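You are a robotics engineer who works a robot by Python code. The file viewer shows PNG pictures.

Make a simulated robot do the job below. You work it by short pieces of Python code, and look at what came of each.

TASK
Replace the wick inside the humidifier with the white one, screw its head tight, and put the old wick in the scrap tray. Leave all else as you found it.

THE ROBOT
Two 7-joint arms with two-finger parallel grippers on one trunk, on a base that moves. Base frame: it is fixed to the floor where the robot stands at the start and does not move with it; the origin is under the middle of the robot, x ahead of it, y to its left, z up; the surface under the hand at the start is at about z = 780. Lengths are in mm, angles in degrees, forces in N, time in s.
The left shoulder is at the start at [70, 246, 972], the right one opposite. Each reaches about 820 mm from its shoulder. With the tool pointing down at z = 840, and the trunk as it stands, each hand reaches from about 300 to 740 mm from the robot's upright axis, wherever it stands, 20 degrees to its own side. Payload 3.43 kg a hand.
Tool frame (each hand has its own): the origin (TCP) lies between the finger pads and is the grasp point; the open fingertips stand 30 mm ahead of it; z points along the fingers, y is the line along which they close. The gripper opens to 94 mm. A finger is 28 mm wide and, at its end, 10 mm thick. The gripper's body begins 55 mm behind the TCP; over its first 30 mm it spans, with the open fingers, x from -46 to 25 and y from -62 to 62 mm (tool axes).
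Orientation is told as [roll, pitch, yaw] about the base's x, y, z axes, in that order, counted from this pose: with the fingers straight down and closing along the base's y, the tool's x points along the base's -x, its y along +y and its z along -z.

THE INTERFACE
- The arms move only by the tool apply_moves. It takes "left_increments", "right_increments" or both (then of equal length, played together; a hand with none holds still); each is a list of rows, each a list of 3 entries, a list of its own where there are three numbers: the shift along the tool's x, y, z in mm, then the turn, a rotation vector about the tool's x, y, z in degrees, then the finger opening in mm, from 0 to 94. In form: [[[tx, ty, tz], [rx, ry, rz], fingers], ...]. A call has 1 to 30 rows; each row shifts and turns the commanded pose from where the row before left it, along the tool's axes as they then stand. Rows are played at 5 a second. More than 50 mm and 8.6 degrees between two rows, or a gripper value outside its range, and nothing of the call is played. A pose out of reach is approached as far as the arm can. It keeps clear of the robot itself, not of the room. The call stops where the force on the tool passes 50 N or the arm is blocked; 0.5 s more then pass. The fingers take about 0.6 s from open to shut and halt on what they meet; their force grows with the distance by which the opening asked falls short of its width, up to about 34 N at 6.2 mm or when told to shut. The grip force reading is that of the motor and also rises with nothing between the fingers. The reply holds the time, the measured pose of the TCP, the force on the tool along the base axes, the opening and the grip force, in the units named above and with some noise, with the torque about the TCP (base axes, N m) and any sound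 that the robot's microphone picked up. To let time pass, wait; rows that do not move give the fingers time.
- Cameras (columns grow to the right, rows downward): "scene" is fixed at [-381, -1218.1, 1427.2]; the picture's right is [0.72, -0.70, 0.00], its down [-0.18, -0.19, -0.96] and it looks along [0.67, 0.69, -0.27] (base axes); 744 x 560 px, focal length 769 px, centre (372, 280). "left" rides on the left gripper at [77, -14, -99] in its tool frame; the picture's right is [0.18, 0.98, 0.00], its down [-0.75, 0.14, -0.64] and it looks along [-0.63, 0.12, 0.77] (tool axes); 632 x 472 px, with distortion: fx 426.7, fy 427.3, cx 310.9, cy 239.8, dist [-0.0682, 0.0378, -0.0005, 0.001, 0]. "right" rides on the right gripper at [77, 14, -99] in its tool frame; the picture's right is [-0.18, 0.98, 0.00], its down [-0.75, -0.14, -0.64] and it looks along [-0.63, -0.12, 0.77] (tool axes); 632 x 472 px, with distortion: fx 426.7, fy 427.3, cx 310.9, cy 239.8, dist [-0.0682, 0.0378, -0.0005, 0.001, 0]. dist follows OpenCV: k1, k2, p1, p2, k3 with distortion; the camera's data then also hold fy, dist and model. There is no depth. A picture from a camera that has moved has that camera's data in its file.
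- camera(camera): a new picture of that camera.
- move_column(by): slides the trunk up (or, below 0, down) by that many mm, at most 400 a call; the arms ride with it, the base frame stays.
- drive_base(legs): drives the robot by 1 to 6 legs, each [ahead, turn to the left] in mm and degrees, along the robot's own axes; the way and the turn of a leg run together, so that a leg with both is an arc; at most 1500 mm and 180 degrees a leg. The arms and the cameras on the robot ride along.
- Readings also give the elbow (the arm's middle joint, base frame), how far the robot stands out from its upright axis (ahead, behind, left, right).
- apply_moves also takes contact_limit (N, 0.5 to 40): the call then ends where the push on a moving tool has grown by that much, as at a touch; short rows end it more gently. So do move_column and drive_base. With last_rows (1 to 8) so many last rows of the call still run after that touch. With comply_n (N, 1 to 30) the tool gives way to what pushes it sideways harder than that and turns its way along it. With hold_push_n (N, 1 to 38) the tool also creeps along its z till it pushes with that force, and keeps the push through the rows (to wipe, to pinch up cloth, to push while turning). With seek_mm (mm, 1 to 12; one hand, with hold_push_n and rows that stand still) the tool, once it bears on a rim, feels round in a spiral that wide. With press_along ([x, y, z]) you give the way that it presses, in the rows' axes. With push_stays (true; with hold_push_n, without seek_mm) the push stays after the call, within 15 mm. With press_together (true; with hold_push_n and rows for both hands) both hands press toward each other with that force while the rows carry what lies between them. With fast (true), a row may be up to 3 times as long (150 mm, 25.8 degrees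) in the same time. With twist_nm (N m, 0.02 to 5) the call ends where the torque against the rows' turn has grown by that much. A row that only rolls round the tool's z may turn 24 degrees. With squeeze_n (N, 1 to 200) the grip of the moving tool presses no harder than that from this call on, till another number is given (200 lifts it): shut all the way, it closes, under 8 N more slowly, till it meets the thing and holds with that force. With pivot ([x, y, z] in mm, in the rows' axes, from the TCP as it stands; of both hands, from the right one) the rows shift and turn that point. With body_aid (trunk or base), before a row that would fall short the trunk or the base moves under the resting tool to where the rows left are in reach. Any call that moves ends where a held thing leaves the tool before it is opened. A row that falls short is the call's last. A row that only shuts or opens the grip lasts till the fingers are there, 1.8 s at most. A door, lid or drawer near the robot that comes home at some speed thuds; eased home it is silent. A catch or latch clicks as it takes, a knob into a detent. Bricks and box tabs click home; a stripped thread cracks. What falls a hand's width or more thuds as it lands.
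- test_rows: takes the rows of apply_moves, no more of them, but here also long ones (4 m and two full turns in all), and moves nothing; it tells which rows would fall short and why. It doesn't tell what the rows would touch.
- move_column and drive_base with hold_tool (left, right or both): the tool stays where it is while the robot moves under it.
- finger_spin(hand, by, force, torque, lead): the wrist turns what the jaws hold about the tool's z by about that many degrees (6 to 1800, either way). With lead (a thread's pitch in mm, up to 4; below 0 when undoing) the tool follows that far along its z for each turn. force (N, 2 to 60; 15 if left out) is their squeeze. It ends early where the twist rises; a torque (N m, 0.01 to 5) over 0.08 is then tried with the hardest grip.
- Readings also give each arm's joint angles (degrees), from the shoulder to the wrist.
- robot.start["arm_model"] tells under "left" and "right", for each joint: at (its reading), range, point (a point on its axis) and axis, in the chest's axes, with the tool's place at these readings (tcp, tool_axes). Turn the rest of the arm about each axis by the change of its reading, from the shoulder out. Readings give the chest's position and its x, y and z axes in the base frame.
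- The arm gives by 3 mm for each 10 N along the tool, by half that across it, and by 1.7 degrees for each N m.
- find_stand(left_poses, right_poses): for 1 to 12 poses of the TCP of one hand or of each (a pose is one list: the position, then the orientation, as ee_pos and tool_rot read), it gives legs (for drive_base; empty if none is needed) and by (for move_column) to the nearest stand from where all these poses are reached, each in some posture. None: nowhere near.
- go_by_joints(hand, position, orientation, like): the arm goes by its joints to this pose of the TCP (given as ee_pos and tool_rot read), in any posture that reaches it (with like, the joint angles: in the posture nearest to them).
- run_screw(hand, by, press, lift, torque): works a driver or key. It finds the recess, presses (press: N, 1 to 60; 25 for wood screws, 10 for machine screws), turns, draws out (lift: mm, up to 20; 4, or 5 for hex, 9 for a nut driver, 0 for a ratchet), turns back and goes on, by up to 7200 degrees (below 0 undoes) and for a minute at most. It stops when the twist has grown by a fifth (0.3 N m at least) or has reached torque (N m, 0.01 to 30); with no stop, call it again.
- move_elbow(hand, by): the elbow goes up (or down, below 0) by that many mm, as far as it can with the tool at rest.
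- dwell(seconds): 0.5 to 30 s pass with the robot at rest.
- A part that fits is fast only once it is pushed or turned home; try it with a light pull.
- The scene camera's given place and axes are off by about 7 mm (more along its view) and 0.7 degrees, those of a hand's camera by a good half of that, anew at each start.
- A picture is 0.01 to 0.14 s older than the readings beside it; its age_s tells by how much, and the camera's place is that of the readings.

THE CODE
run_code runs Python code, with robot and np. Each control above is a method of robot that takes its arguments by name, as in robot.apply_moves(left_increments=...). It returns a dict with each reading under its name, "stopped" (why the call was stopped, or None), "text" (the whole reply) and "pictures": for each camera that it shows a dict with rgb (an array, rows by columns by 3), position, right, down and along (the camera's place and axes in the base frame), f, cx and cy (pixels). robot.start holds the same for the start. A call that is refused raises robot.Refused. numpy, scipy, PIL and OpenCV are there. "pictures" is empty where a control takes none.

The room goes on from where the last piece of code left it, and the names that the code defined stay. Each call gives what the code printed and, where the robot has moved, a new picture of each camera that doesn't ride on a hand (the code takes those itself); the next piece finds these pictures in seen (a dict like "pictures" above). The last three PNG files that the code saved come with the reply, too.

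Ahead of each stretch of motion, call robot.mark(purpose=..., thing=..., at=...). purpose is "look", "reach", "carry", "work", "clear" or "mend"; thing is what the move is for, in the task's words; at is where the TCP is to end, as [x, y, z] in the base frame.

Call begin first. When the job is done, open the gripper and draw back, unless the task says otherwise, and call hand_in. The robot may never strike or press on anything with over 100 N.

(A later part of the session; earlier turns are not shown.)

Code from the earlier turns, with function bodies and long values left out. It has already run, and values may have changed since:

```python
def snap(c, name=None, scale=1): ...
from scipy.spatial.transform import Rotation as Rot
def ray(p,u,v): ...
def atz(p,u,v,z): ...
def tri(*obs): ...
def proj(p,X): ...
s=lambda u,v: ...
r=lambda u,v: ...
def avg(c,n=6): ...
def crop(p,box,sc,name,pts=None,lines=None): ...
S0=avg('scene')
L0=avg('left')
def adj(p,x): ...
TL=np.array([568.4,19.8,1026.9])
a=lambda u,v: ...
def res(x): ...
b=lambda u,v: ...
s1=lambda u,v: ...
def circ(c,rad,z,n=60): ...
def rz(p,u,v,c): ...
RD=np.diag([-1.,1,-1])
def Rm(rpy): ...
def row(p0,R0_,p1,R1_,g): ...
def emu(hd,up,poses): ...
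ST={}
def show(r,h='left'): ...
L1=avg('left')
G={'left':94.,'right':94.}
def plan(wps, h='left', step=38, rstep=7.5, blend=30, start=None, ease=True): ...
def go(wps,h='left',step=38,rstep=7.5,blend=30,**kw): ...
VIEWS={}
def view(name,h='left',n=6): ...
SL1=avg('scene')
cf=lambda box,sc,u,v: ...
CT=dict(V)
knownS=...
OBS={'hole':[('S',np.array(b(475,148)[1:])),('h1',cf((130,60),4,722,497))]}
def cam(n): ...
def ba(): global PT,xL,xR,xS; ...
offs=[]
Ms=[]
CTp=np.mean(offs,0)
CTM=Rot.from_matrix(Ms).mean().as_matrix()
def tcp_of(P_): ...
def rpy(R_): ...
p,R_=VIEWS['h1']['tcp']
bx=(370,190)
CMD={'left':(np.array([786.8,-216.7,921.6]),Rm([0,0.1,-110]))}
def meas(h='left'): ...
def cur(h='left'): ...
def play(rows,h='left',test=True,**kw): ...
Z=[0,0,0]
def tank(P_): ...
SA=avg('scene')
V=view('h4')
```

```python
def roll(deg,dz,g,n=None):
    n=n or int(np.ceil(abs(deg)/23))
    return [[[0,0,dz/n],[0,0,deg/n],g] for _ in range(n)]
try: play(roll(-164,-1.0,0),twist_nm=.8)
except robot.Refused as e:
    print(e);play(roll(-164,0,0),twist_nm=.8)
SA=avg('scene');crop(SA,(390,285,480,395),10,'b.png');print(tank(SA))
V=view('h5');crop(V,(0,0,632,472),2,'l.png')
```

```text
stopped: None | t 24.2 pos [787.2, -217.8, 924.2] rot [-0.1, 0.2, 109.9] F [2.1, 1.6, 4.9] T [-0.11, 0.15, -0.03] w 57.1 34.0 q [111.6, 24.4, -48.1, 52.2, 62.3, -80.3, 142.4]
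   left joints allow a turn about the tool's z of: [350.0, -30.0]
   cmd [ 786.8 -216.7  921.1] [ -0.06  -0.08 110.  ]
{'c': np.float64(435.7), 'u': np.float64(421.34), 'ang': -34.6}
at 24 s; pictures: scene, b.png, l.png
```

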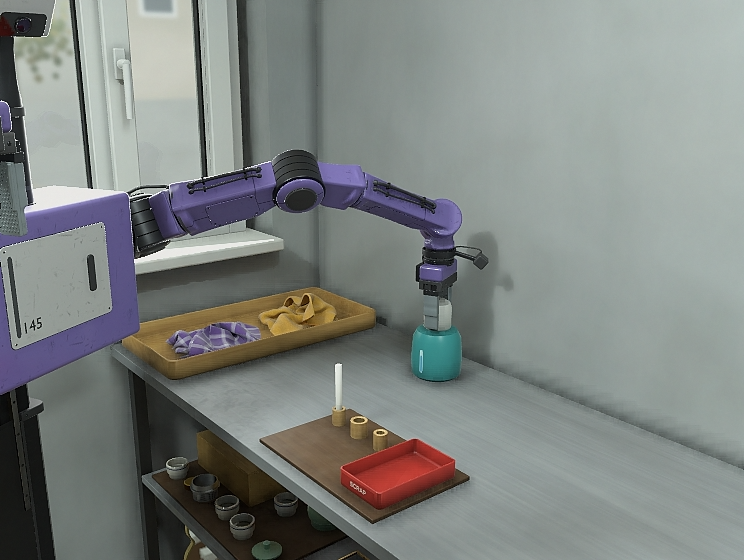

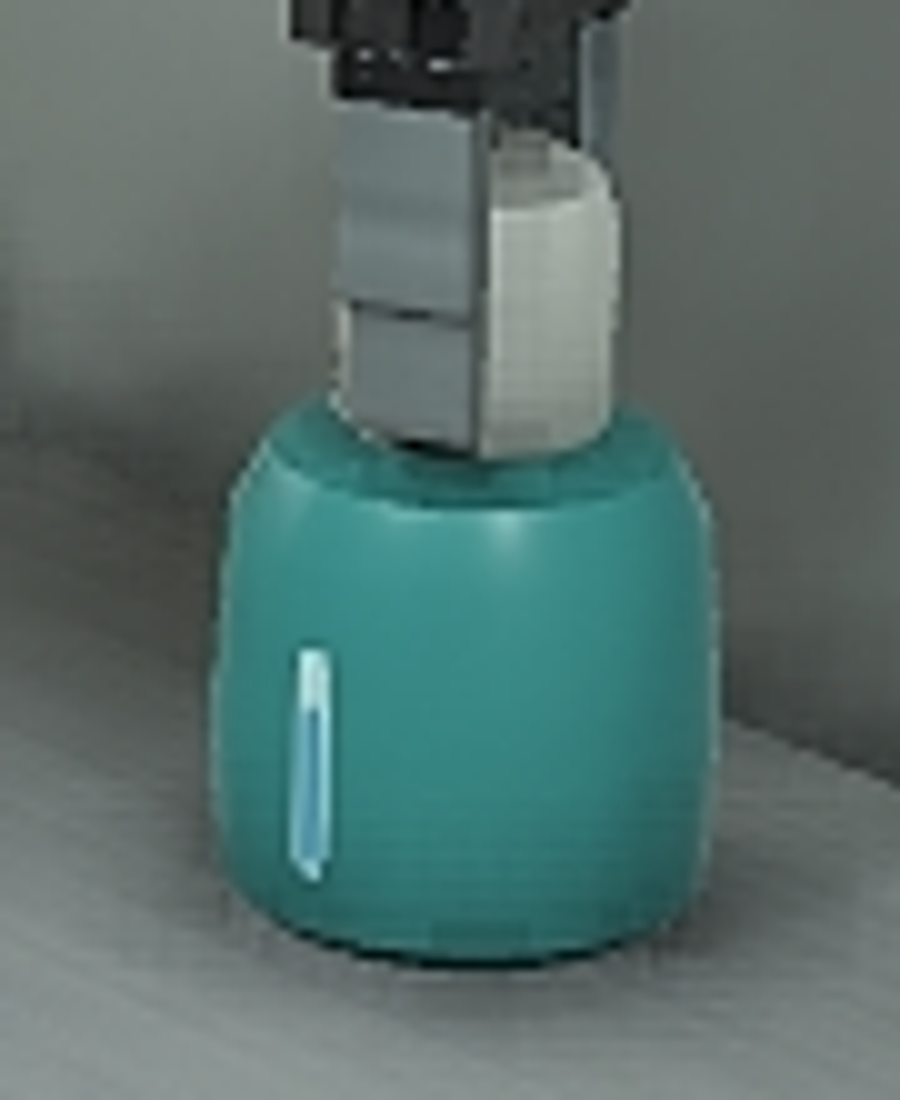

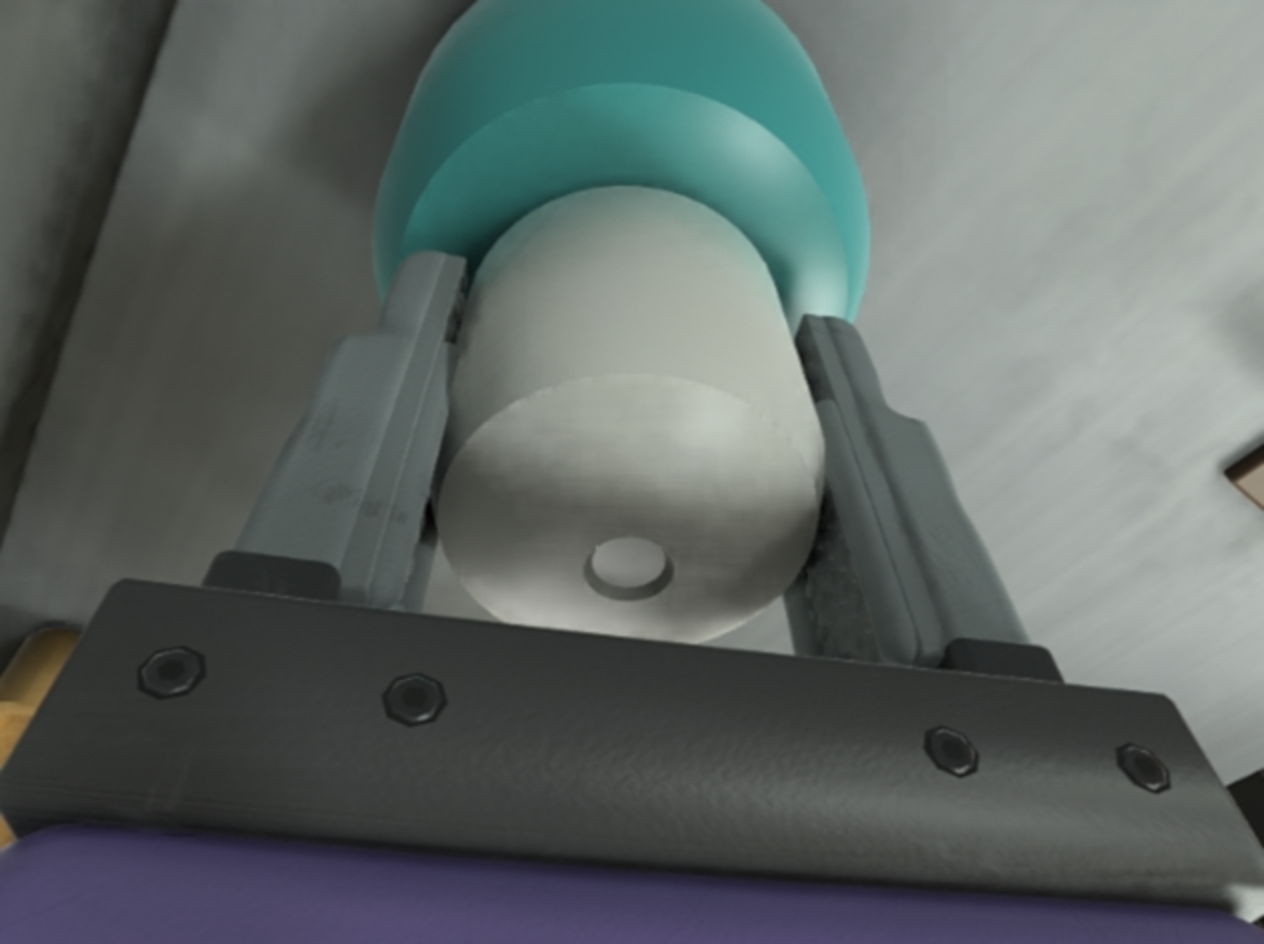

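```python
def shift_rows(rows,d,h='left',idx=None):
    # add a base-frame shift d, spread over the rows idx
    R_=cur(h)[1];idx=list(idx or range(len(rows)));out=[]
    for i,(t,w,g) in enumerate(rows):
        t=np.array(t,float)+(R_.T@np.array(d,float)/len(idx) if i in idx else 0)
        out.append([t.tolist(),list(w),g]);R_=R_@Rot.from_rotvec(np.radians(w)).as_matrix()
    return out
play([[Z,Z,72]]+shift_rows(roll(240,0,72,10),[.7,-.3,3.0])+[[Z,Z,0]])
rows=roll(-240,-2.0,0,11);rows[-1][0][2]-=1;rows[-2][0][2]-=1
play(rows,twist_nm=.8)
SA=avg('scene');crop(SA,(390,285,480,395),10,'b.png');print(tank(SA))
V=view('h6');crop(V,(0,0,632,472),2,'l.png')
```

```text
stopped: None | t 28.9 pos [787.7, -217.6, 924.6] rot [0.2, 0.1, -130.1] F [0.2, 1.4, 0.1] T [-0.04, 0.02, 0.01] w 56.4 33.8 q [123.3, 38.4, -21.7, 52.5, 20.0, -74.1, -84.5]
   left joints allow a turn about the tool's z of: [110.0, -270.0]
   cmd [ 787.5 -217.   924.1] [  -0.03    0.09 -130.  ]
stopped: None | t 31.6 pos [788.5, -216.6, 926.1] rot [0.1, 0.0, 109.9] F [-0.8, 2.4, -3.8] T [0.02, 0.13, -0.05] w 56.4 33.2 q [112.5, 24.9, -47.3, 52.0, 60.9, -80.5, 142.9]
   left joints allow a turn about the tool's z of: [350.0, -30.0]
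   cmd [ 787.5  -217.01  928.1 ] [ -0.06  -0.08 110.  ]
{'c': np.float64(436.21), 'u': np.float64(421.32), 'ang': -36.0}
at 32 s; pictures: scene, b.png, l.png
```

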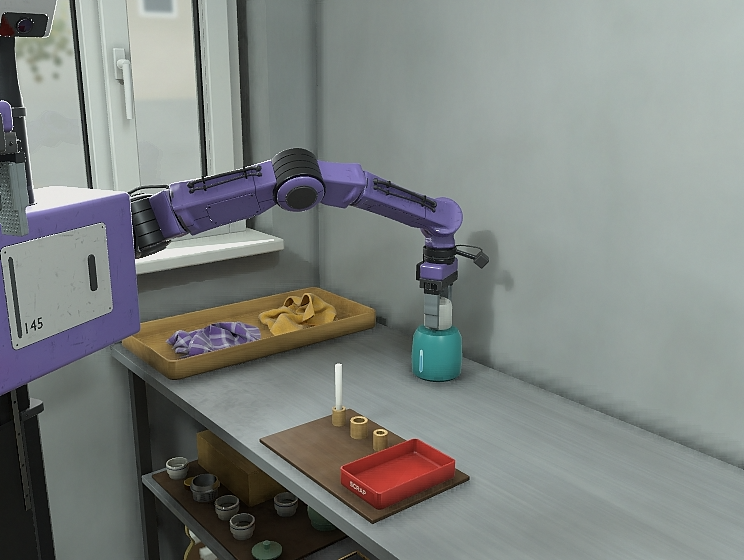

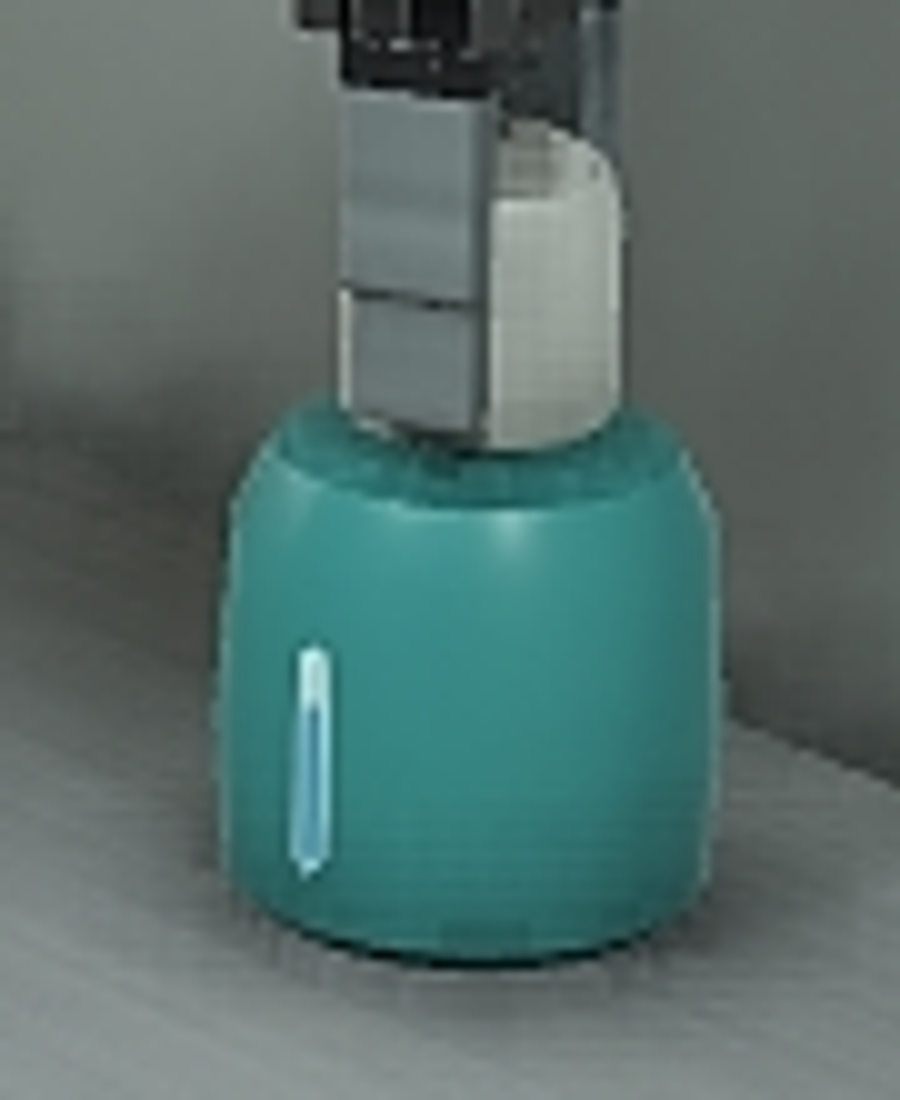

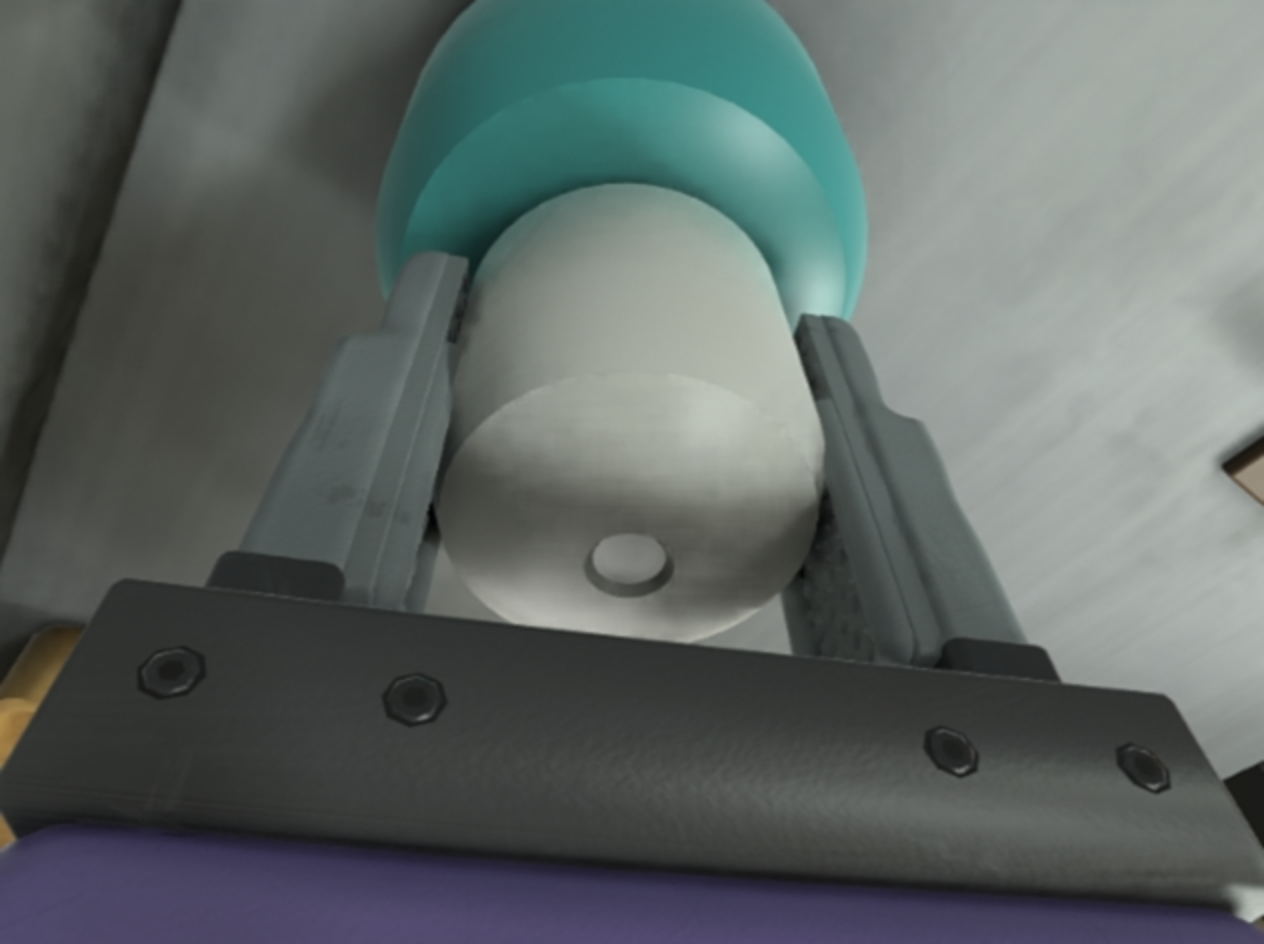

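```python
play([[[0,0,1.5],Z,72]]+[[Z,Z,72]]+shift_rows(roll(240,0,72,10),[0,.3,-1.0])+[[Z,Z,0]])
rows=roll(-240,-2.0,0,11);rows[-1][0][2]-=1;rows[-2][0][2]-=1
play(rows,twist_nm=.8)
SA=avg('scene');crop(SA,(390,285,480,395),10,'b.png');print(tank(SA))
V=view('h7');crop(V,(0,0,632,472),2,'l.png')
```

```text
stopped: None | t 35.2 pos [788.6, -217.1, 926.1] rot [-0.1, 0.2, -130.2] F [2.1, 1.3, 0.7] T [0.02, 0.03, 0.01] w 56.6 33.8 q [123.0, 38.5, -21.1, 51.6, 19.9, -75.1, -83.8]
   left joints allow a turn about the tool's z of: [110.0, -270.0]
   cmd [ 787.5 -216.7  925.6] [  -0.03    0.09 -130.  ]
stopped: None | t 38.0 pos [787.0, -219.5, 928.0] rot [0.0, 0.1, 110.1] F [-1.2, -1.2, -4.0] T [-0.16, 0.1, -0.01] w 56.4 33.2 q [112.2, 24.1, -48.5, 52.3, 62.6, -81.0, 142.9]
   left joints allow a turn about the tool's z of: [350.0, -30.0]
   cmd [ 787.5  -216.71  929.6 ] [ -0.06  -0.08 110.  ]
{'c': np.float64(436.54), 'u': np.float64(423.35), 'ang': -31.4}
at 38 s; pictures: scene, b.png, l.png
```

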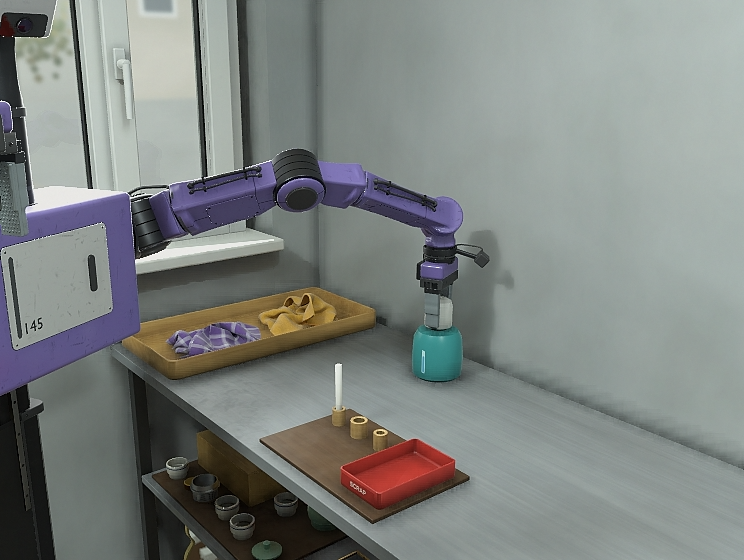

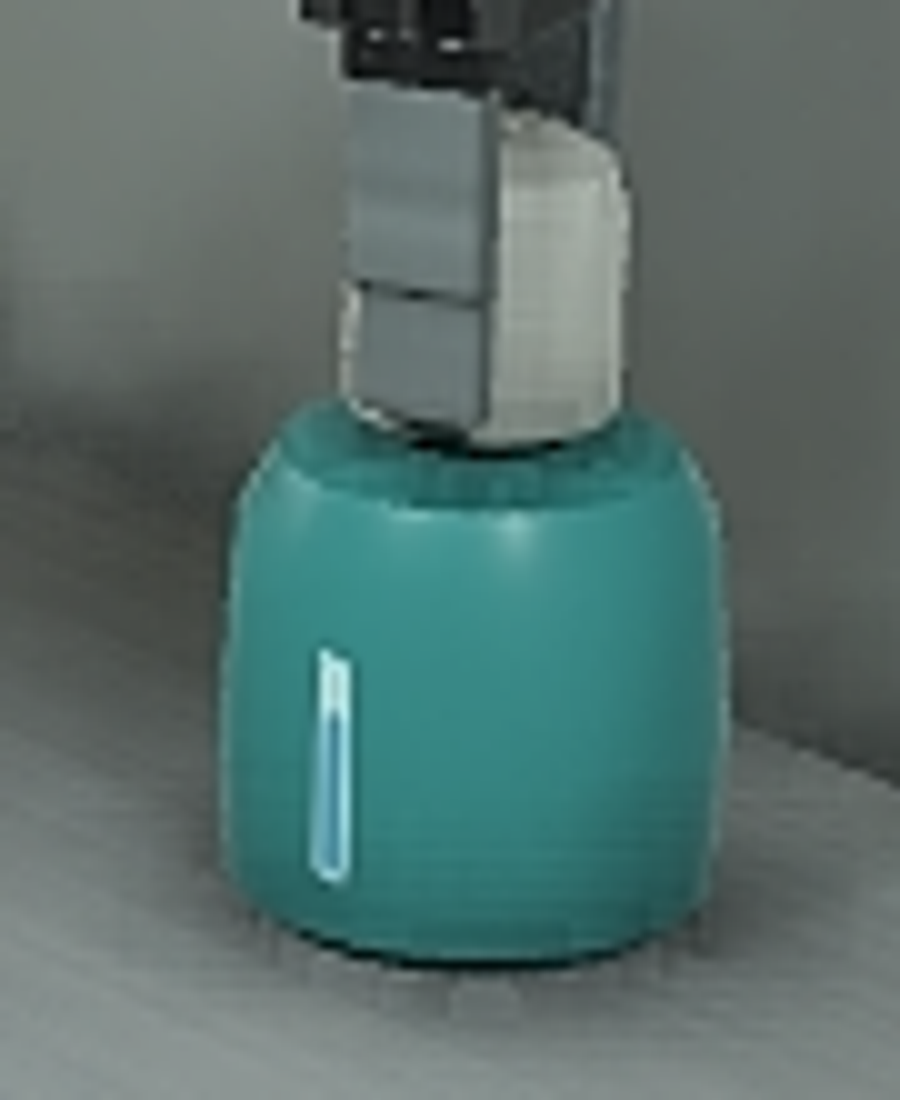

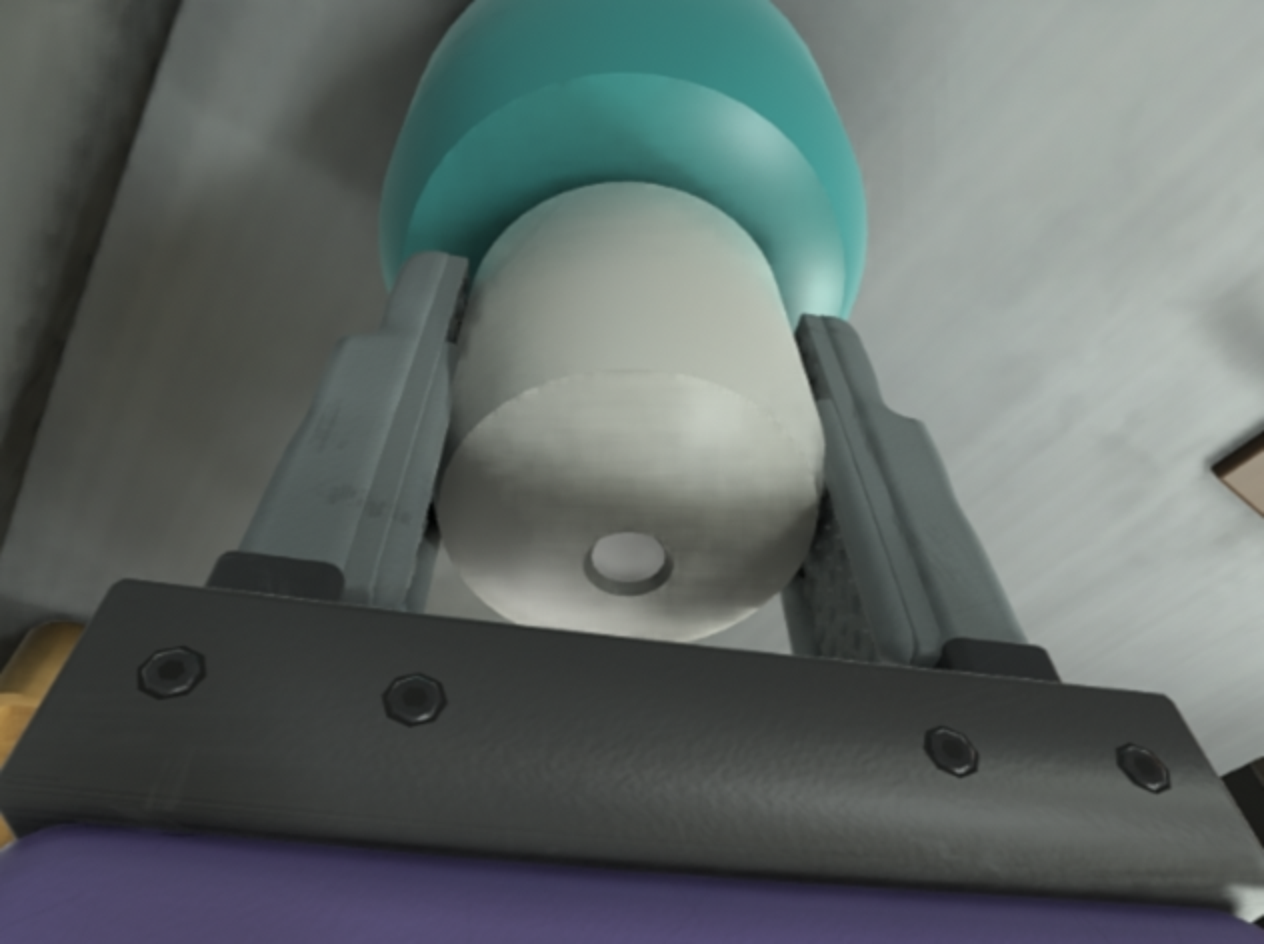

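```python
play([[[0,0,1.5],Z,72]]+[[Z,Z,72]]+shift_rows(roll(216,0,72,9),[0,-1.2,-.8])+[[Z,Z,0]])
rows=roll(-126,-1.0,0,6)+[[[0,0,-2.5],Z,0],[Z,Z,0],[Z,Z,0]]
play(rows,twist_nm=.8)
SA=avg('scene');crop(SA,(390,285,480,395),10,'b.png');print(tank(SA))
V=view('h8');crop(V,(0,0,632,472),2,'l.png')
```

```text
stopped: None | t 41.5 pos [786.2, -218.7, 927.5] rot [0.3, 0.3, -106.1] F [-1.0, 0.2, 0.0] T [0.01, -0.02, 0.03] w 57.3 34.2 q [122.1, 35.2, -26.5, 52.5, 27.2, -74.3, -63.0]
   left joints allow a turn about the tool's z of: [130.0, -240.0]
   cmd [ 787.5  -217.91  927.3 ] [   0.01    0.1  -106.  ]
stopped: None | t 43.4 pos [786.6, -219.9, 929.9] rot [0.1, 0.1, 20.0] F [0.5, -0.4, -0.1] T [0.03, -0.02, 0.01] w 57.3 34.1 q [116.1, 27.8, -40.8, 51.6, 50.3, -78.8, 56.2]
   left joints allow a turn about the tool's z of: [260.0, -120.0]
   cmd [ 787.5  -217.91  930.8 ] [ 0.08 -0.06 20.  ]
{'c': np.float64(436.55), 'u': np.float64(423.13), 'ang': -32.0}
at 43 s; pictures: scene, b.png, l.png
```

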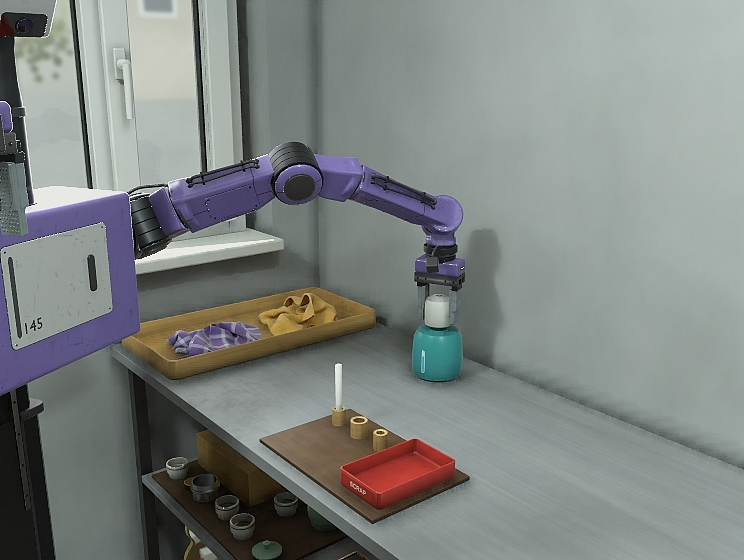

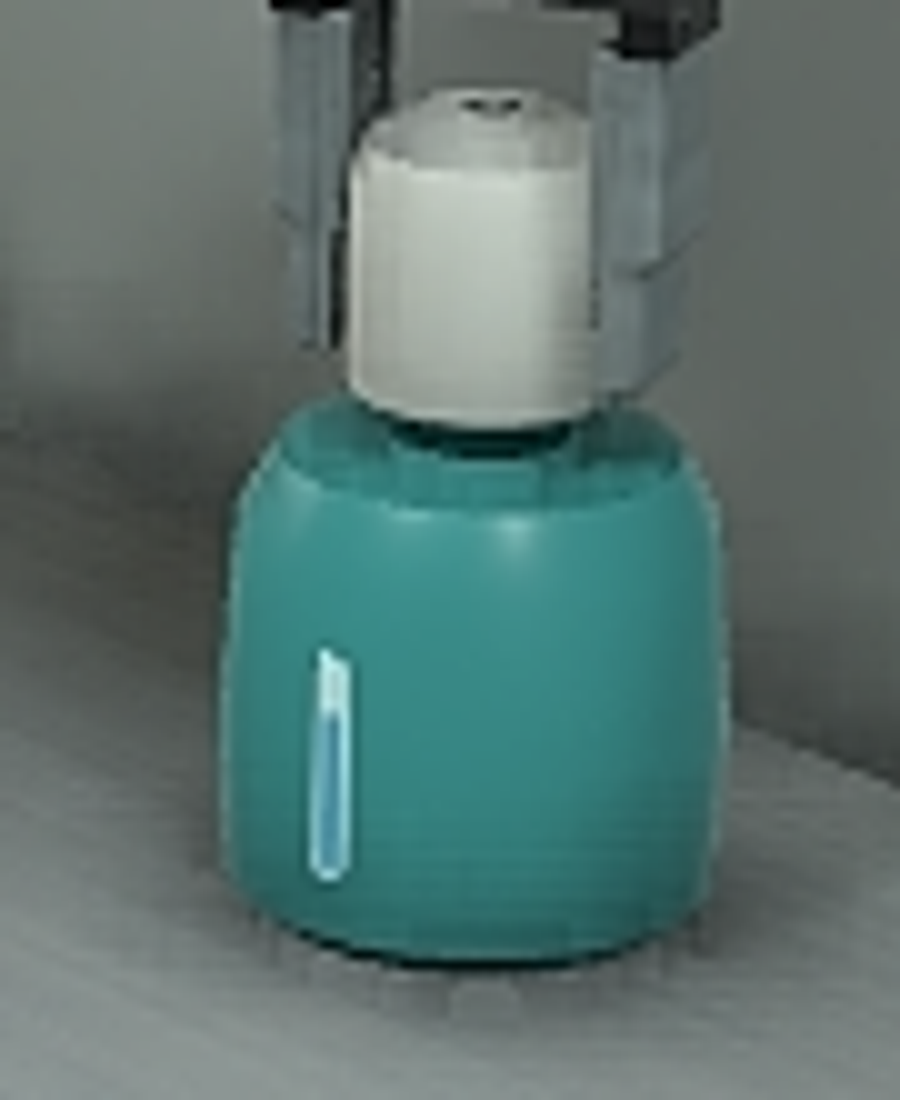

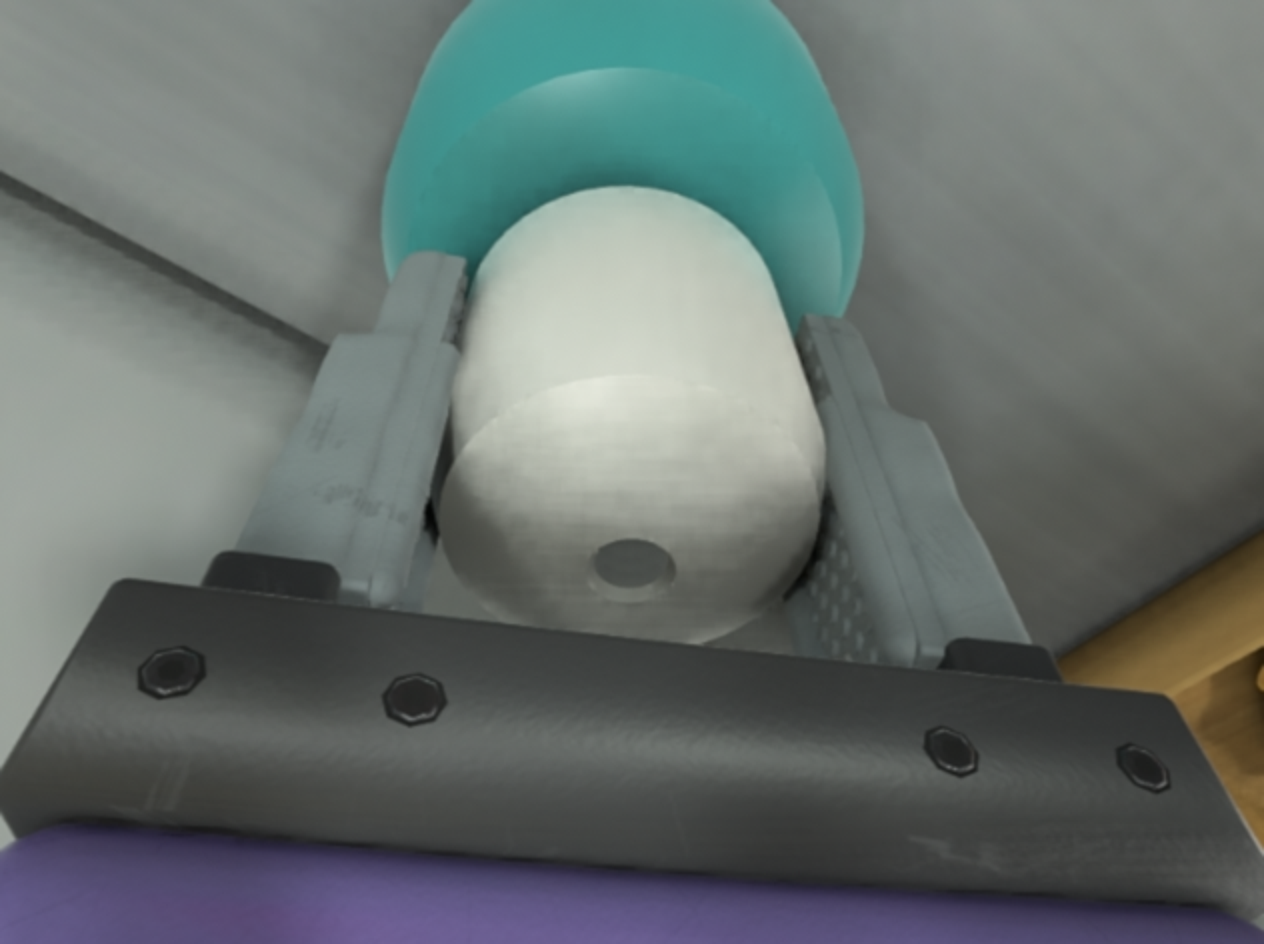

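```python
CMD['left']=(np.array([786.7,-219.3,930.3]),Rm([.1,.05,20]))
robot.mark(purpose='carry',thing='humidifier head',at=[680,-330,817])
play([[[0,0,-d],Z,0] for d in (4,6,10,15,20)],contact_limit=3.5)
SA=avg('scene');crop(SA,(390,255,480,395),9,'b.png');print(tank(SA))
V=view('h9');crop(V,(0,0,632,472),2,'l.png')
```

```text
stopped: None | t 46.1 pos [788.5, -219.6, 986.2] rot [0.1, 0.0, 19.8] F [-0.8, 0.4, 0.0] T [-0.03, 0.01, 0.0] w 57.3 34.3 q [121.9, 27.3, -42.4, 50.5, 49.2, -85.4, 60.1]
   left joints allow a turn about the tool's z of: [260.0, -110.0]
   cmd [ 786.78 -219.37  985.3 ] [ 0.1   0.05 20.  ]
{'c': np.float64(436.55), 'u': np.float64(423.13), 'ang': -32.0}
at 46 s; pictures: scene, b.png, l.png
```

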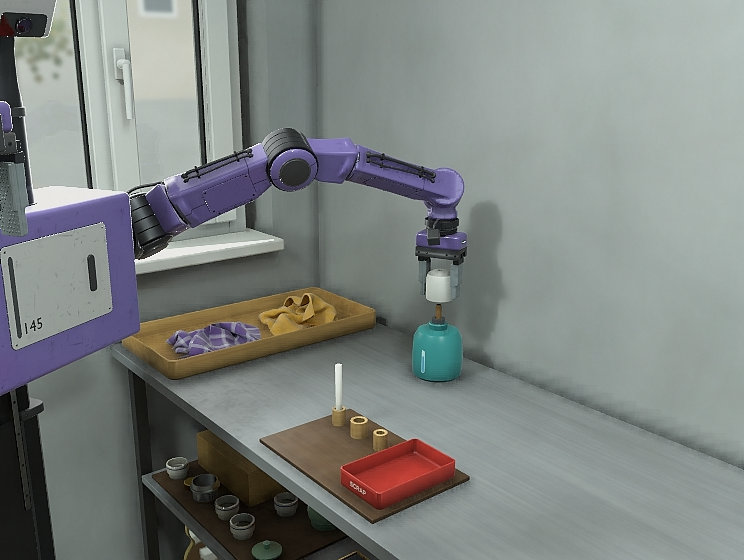

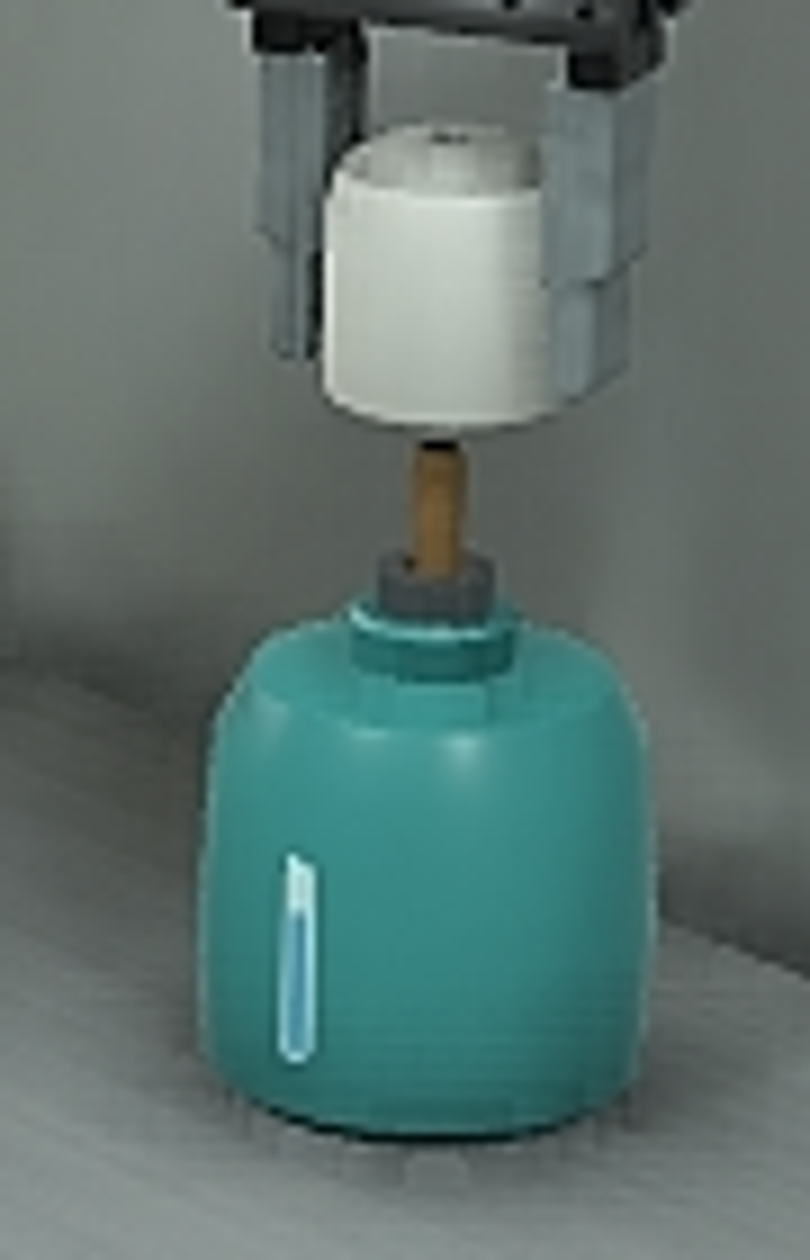

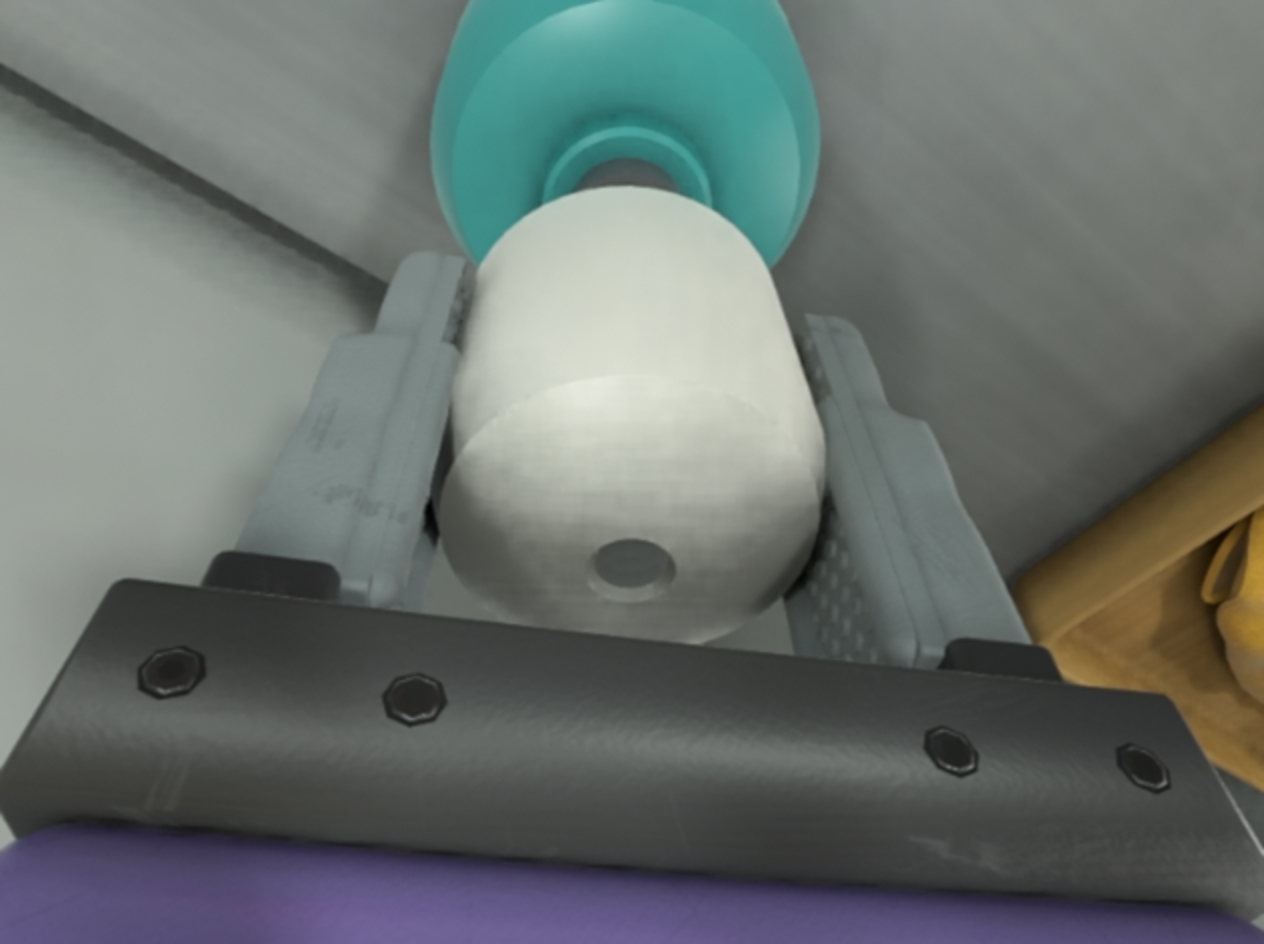

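```python
CMD['left']=(np.array([787.6,-219.5,985.7]),Rm([.1,.05,20]))
HP=np.array([655,-135.])
robot.mark(purpose='carry',thing='humidifier head',at=[*HP,818])
go([([735,-186,992],[0,0,5],0),([668,-143,950],[0,0,-15],0),([*HP,832],[0,0,-35],0)],blend=40)
play([[[0,0,3],Z,0]]*8,contact_limit=2.5)
SA=avg('scene');crop(SA,(320,255,480,405),7,'b.png')
V=view('p1');crop(V,(0,0,632,472),2,'l.png')
```

```text
stopped: None | t 48.5 pos [653.4, -134.4, 831.3] rot [0.3, -0.1, -34.8] F [0.2, 0.4, -0.6] T [-0.03, -0.03, 0.0] w 57.3 33.5 q [133.0, 26.3, -36.4, 100.1, 30.9, -35.0, -19.8]
   left joints allow a turn about the tool's z of: [220.0, -210.0]
   cmd [ 655. -135.  832.] [  0.   0. -35.]
stopped: stopped in row 7 (left hand): the force on the tool changed by as much as was asked; the commanded pose now lies on the row's line, as far along as the tool got | t 50.5 pos [656.1, -134.1, 817.6] rot [0.3, 0.0, -34.7] F [-0.7, 0.0, 0.4] T [0.01, 0.01, -0.01] w 57.3 34.3 q [130.7, 27.7, -35.0, 98.8, 30.7, -33.6, -20.1]
   left joints allow a turn about the tool's z of: [220.0, -210.0]
   stopped in row 7 (left hand): the force on the tool changed by as much as was asked; the commanded pose now lies on the row's line, as far along as the tool got
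   cmd [ 656.1 -134.1  817.6] [  0.3   0.  -34.7]
at 50 s; pictures: scene, b.png, l.png
```

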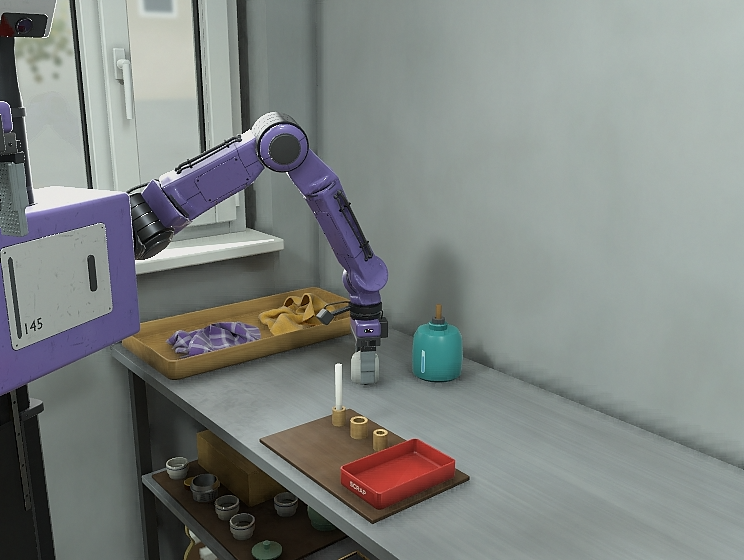

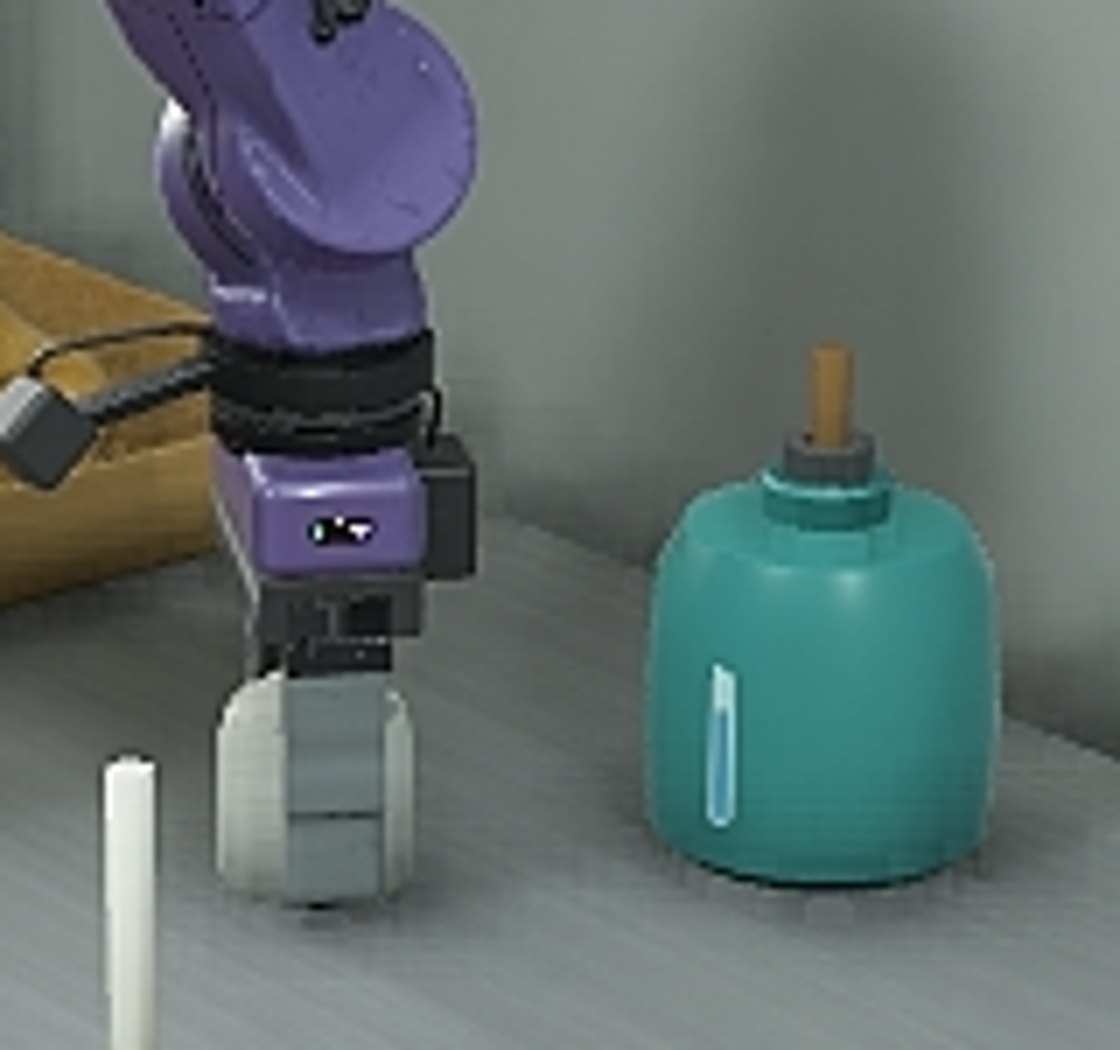

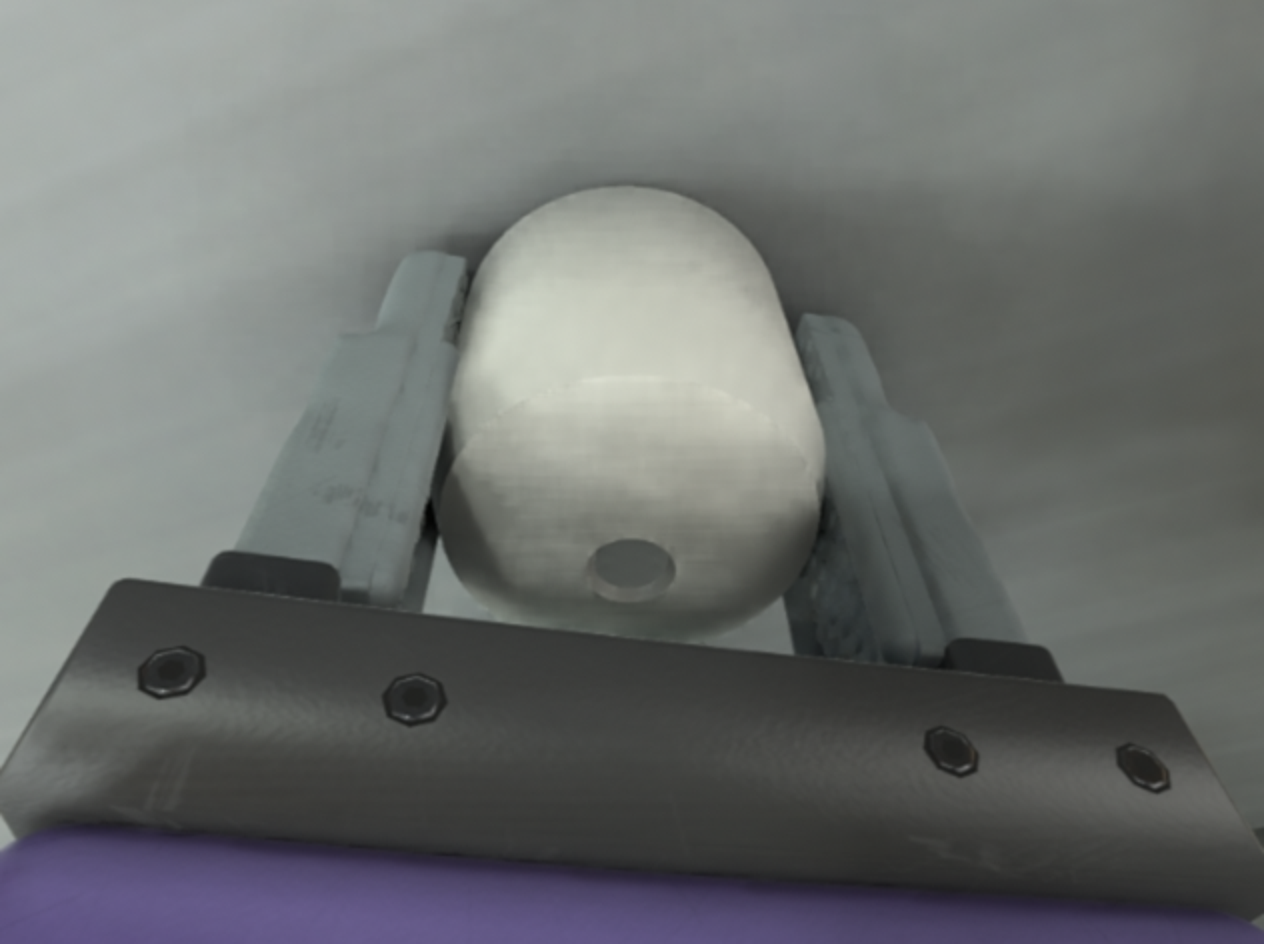

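```python
CMD['left']=(np.array([655,-134.5,817.4]),Rm([.2,0,-34.8]))
HEADPOSE=CMD['left']
print('wick top',rz(cam('S'),*cf((320,255),7,832,348),[787.5,-219.3]),'collar',rz(cam('S'),*cf((320,255),7,829,441),[787.5,-219.3]),'neck',rz(cam('S'),*cf((320,255),7,827,477),[787.5,-219.3]))
robot.mark(purpose='clear',thing='humidifier head',at=[655,-135,885])
play([[Z,Z,76]])
H=np.array([787.3,-219.3])
RW=Rm([0,-65,-15]);d=RW[:,2];GW=np.array([*H,924])-20*d
robot.mark(purpose='reach',thing='old wick',at=GW.round().tolist())
go([([655,-134.5,892],[0,0,-35],76),(GW-45*d,RW,40)],blend=20,rstep=8.3)
SA=avg('scene');crop(SA,(320,255,480,405),7,'b.png')
V=view('w1');crop(cam('w1'),(0,0,632,472),2,'l.png',lines=[circ(H,6,935),circ(H,13,903),circ(H,18,891)])
```

```text
wick top (-0.5, 932.8) collar (-0.8, 903.5) neck (-1.1, 892.1)
stopped: None | t 51.0 pos [656.2, -134.1, 817.4] rot [0.3, 0.0, -34.7] F [-0.4, -0.2, -0.6] T [0.01, 0.02, 0.0] w 76.5 0.0 q [130.7, 27.7, -34.9, 98.8, 30.7, -33.6, -20.1]
   left joints allow a turn about the tool's z of: [220.0, -210.0]
   cmd [ 655.  -134.5  817.4] [  0.2   0.  -34.8]
stopped: None | t 54.1 pos [728.8, -202.5, 949.7] rot [-0.4, -64.9, -15.0] F [0.1, -0.6, -0.1] T [0.01, 0.01, 0.0] w 39.1 0.0 q [147.6, 30.7, -27.1, 117.1, 5.8, 56.1, -30.8]
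   left joints allow a turn about the tool's z of: [240.0, -240.0]
   cmd [ 730.4  -204.05  951.47] [ -0. -65. -15.]
at 54 s; pictures: scene, b.png, l.png
```

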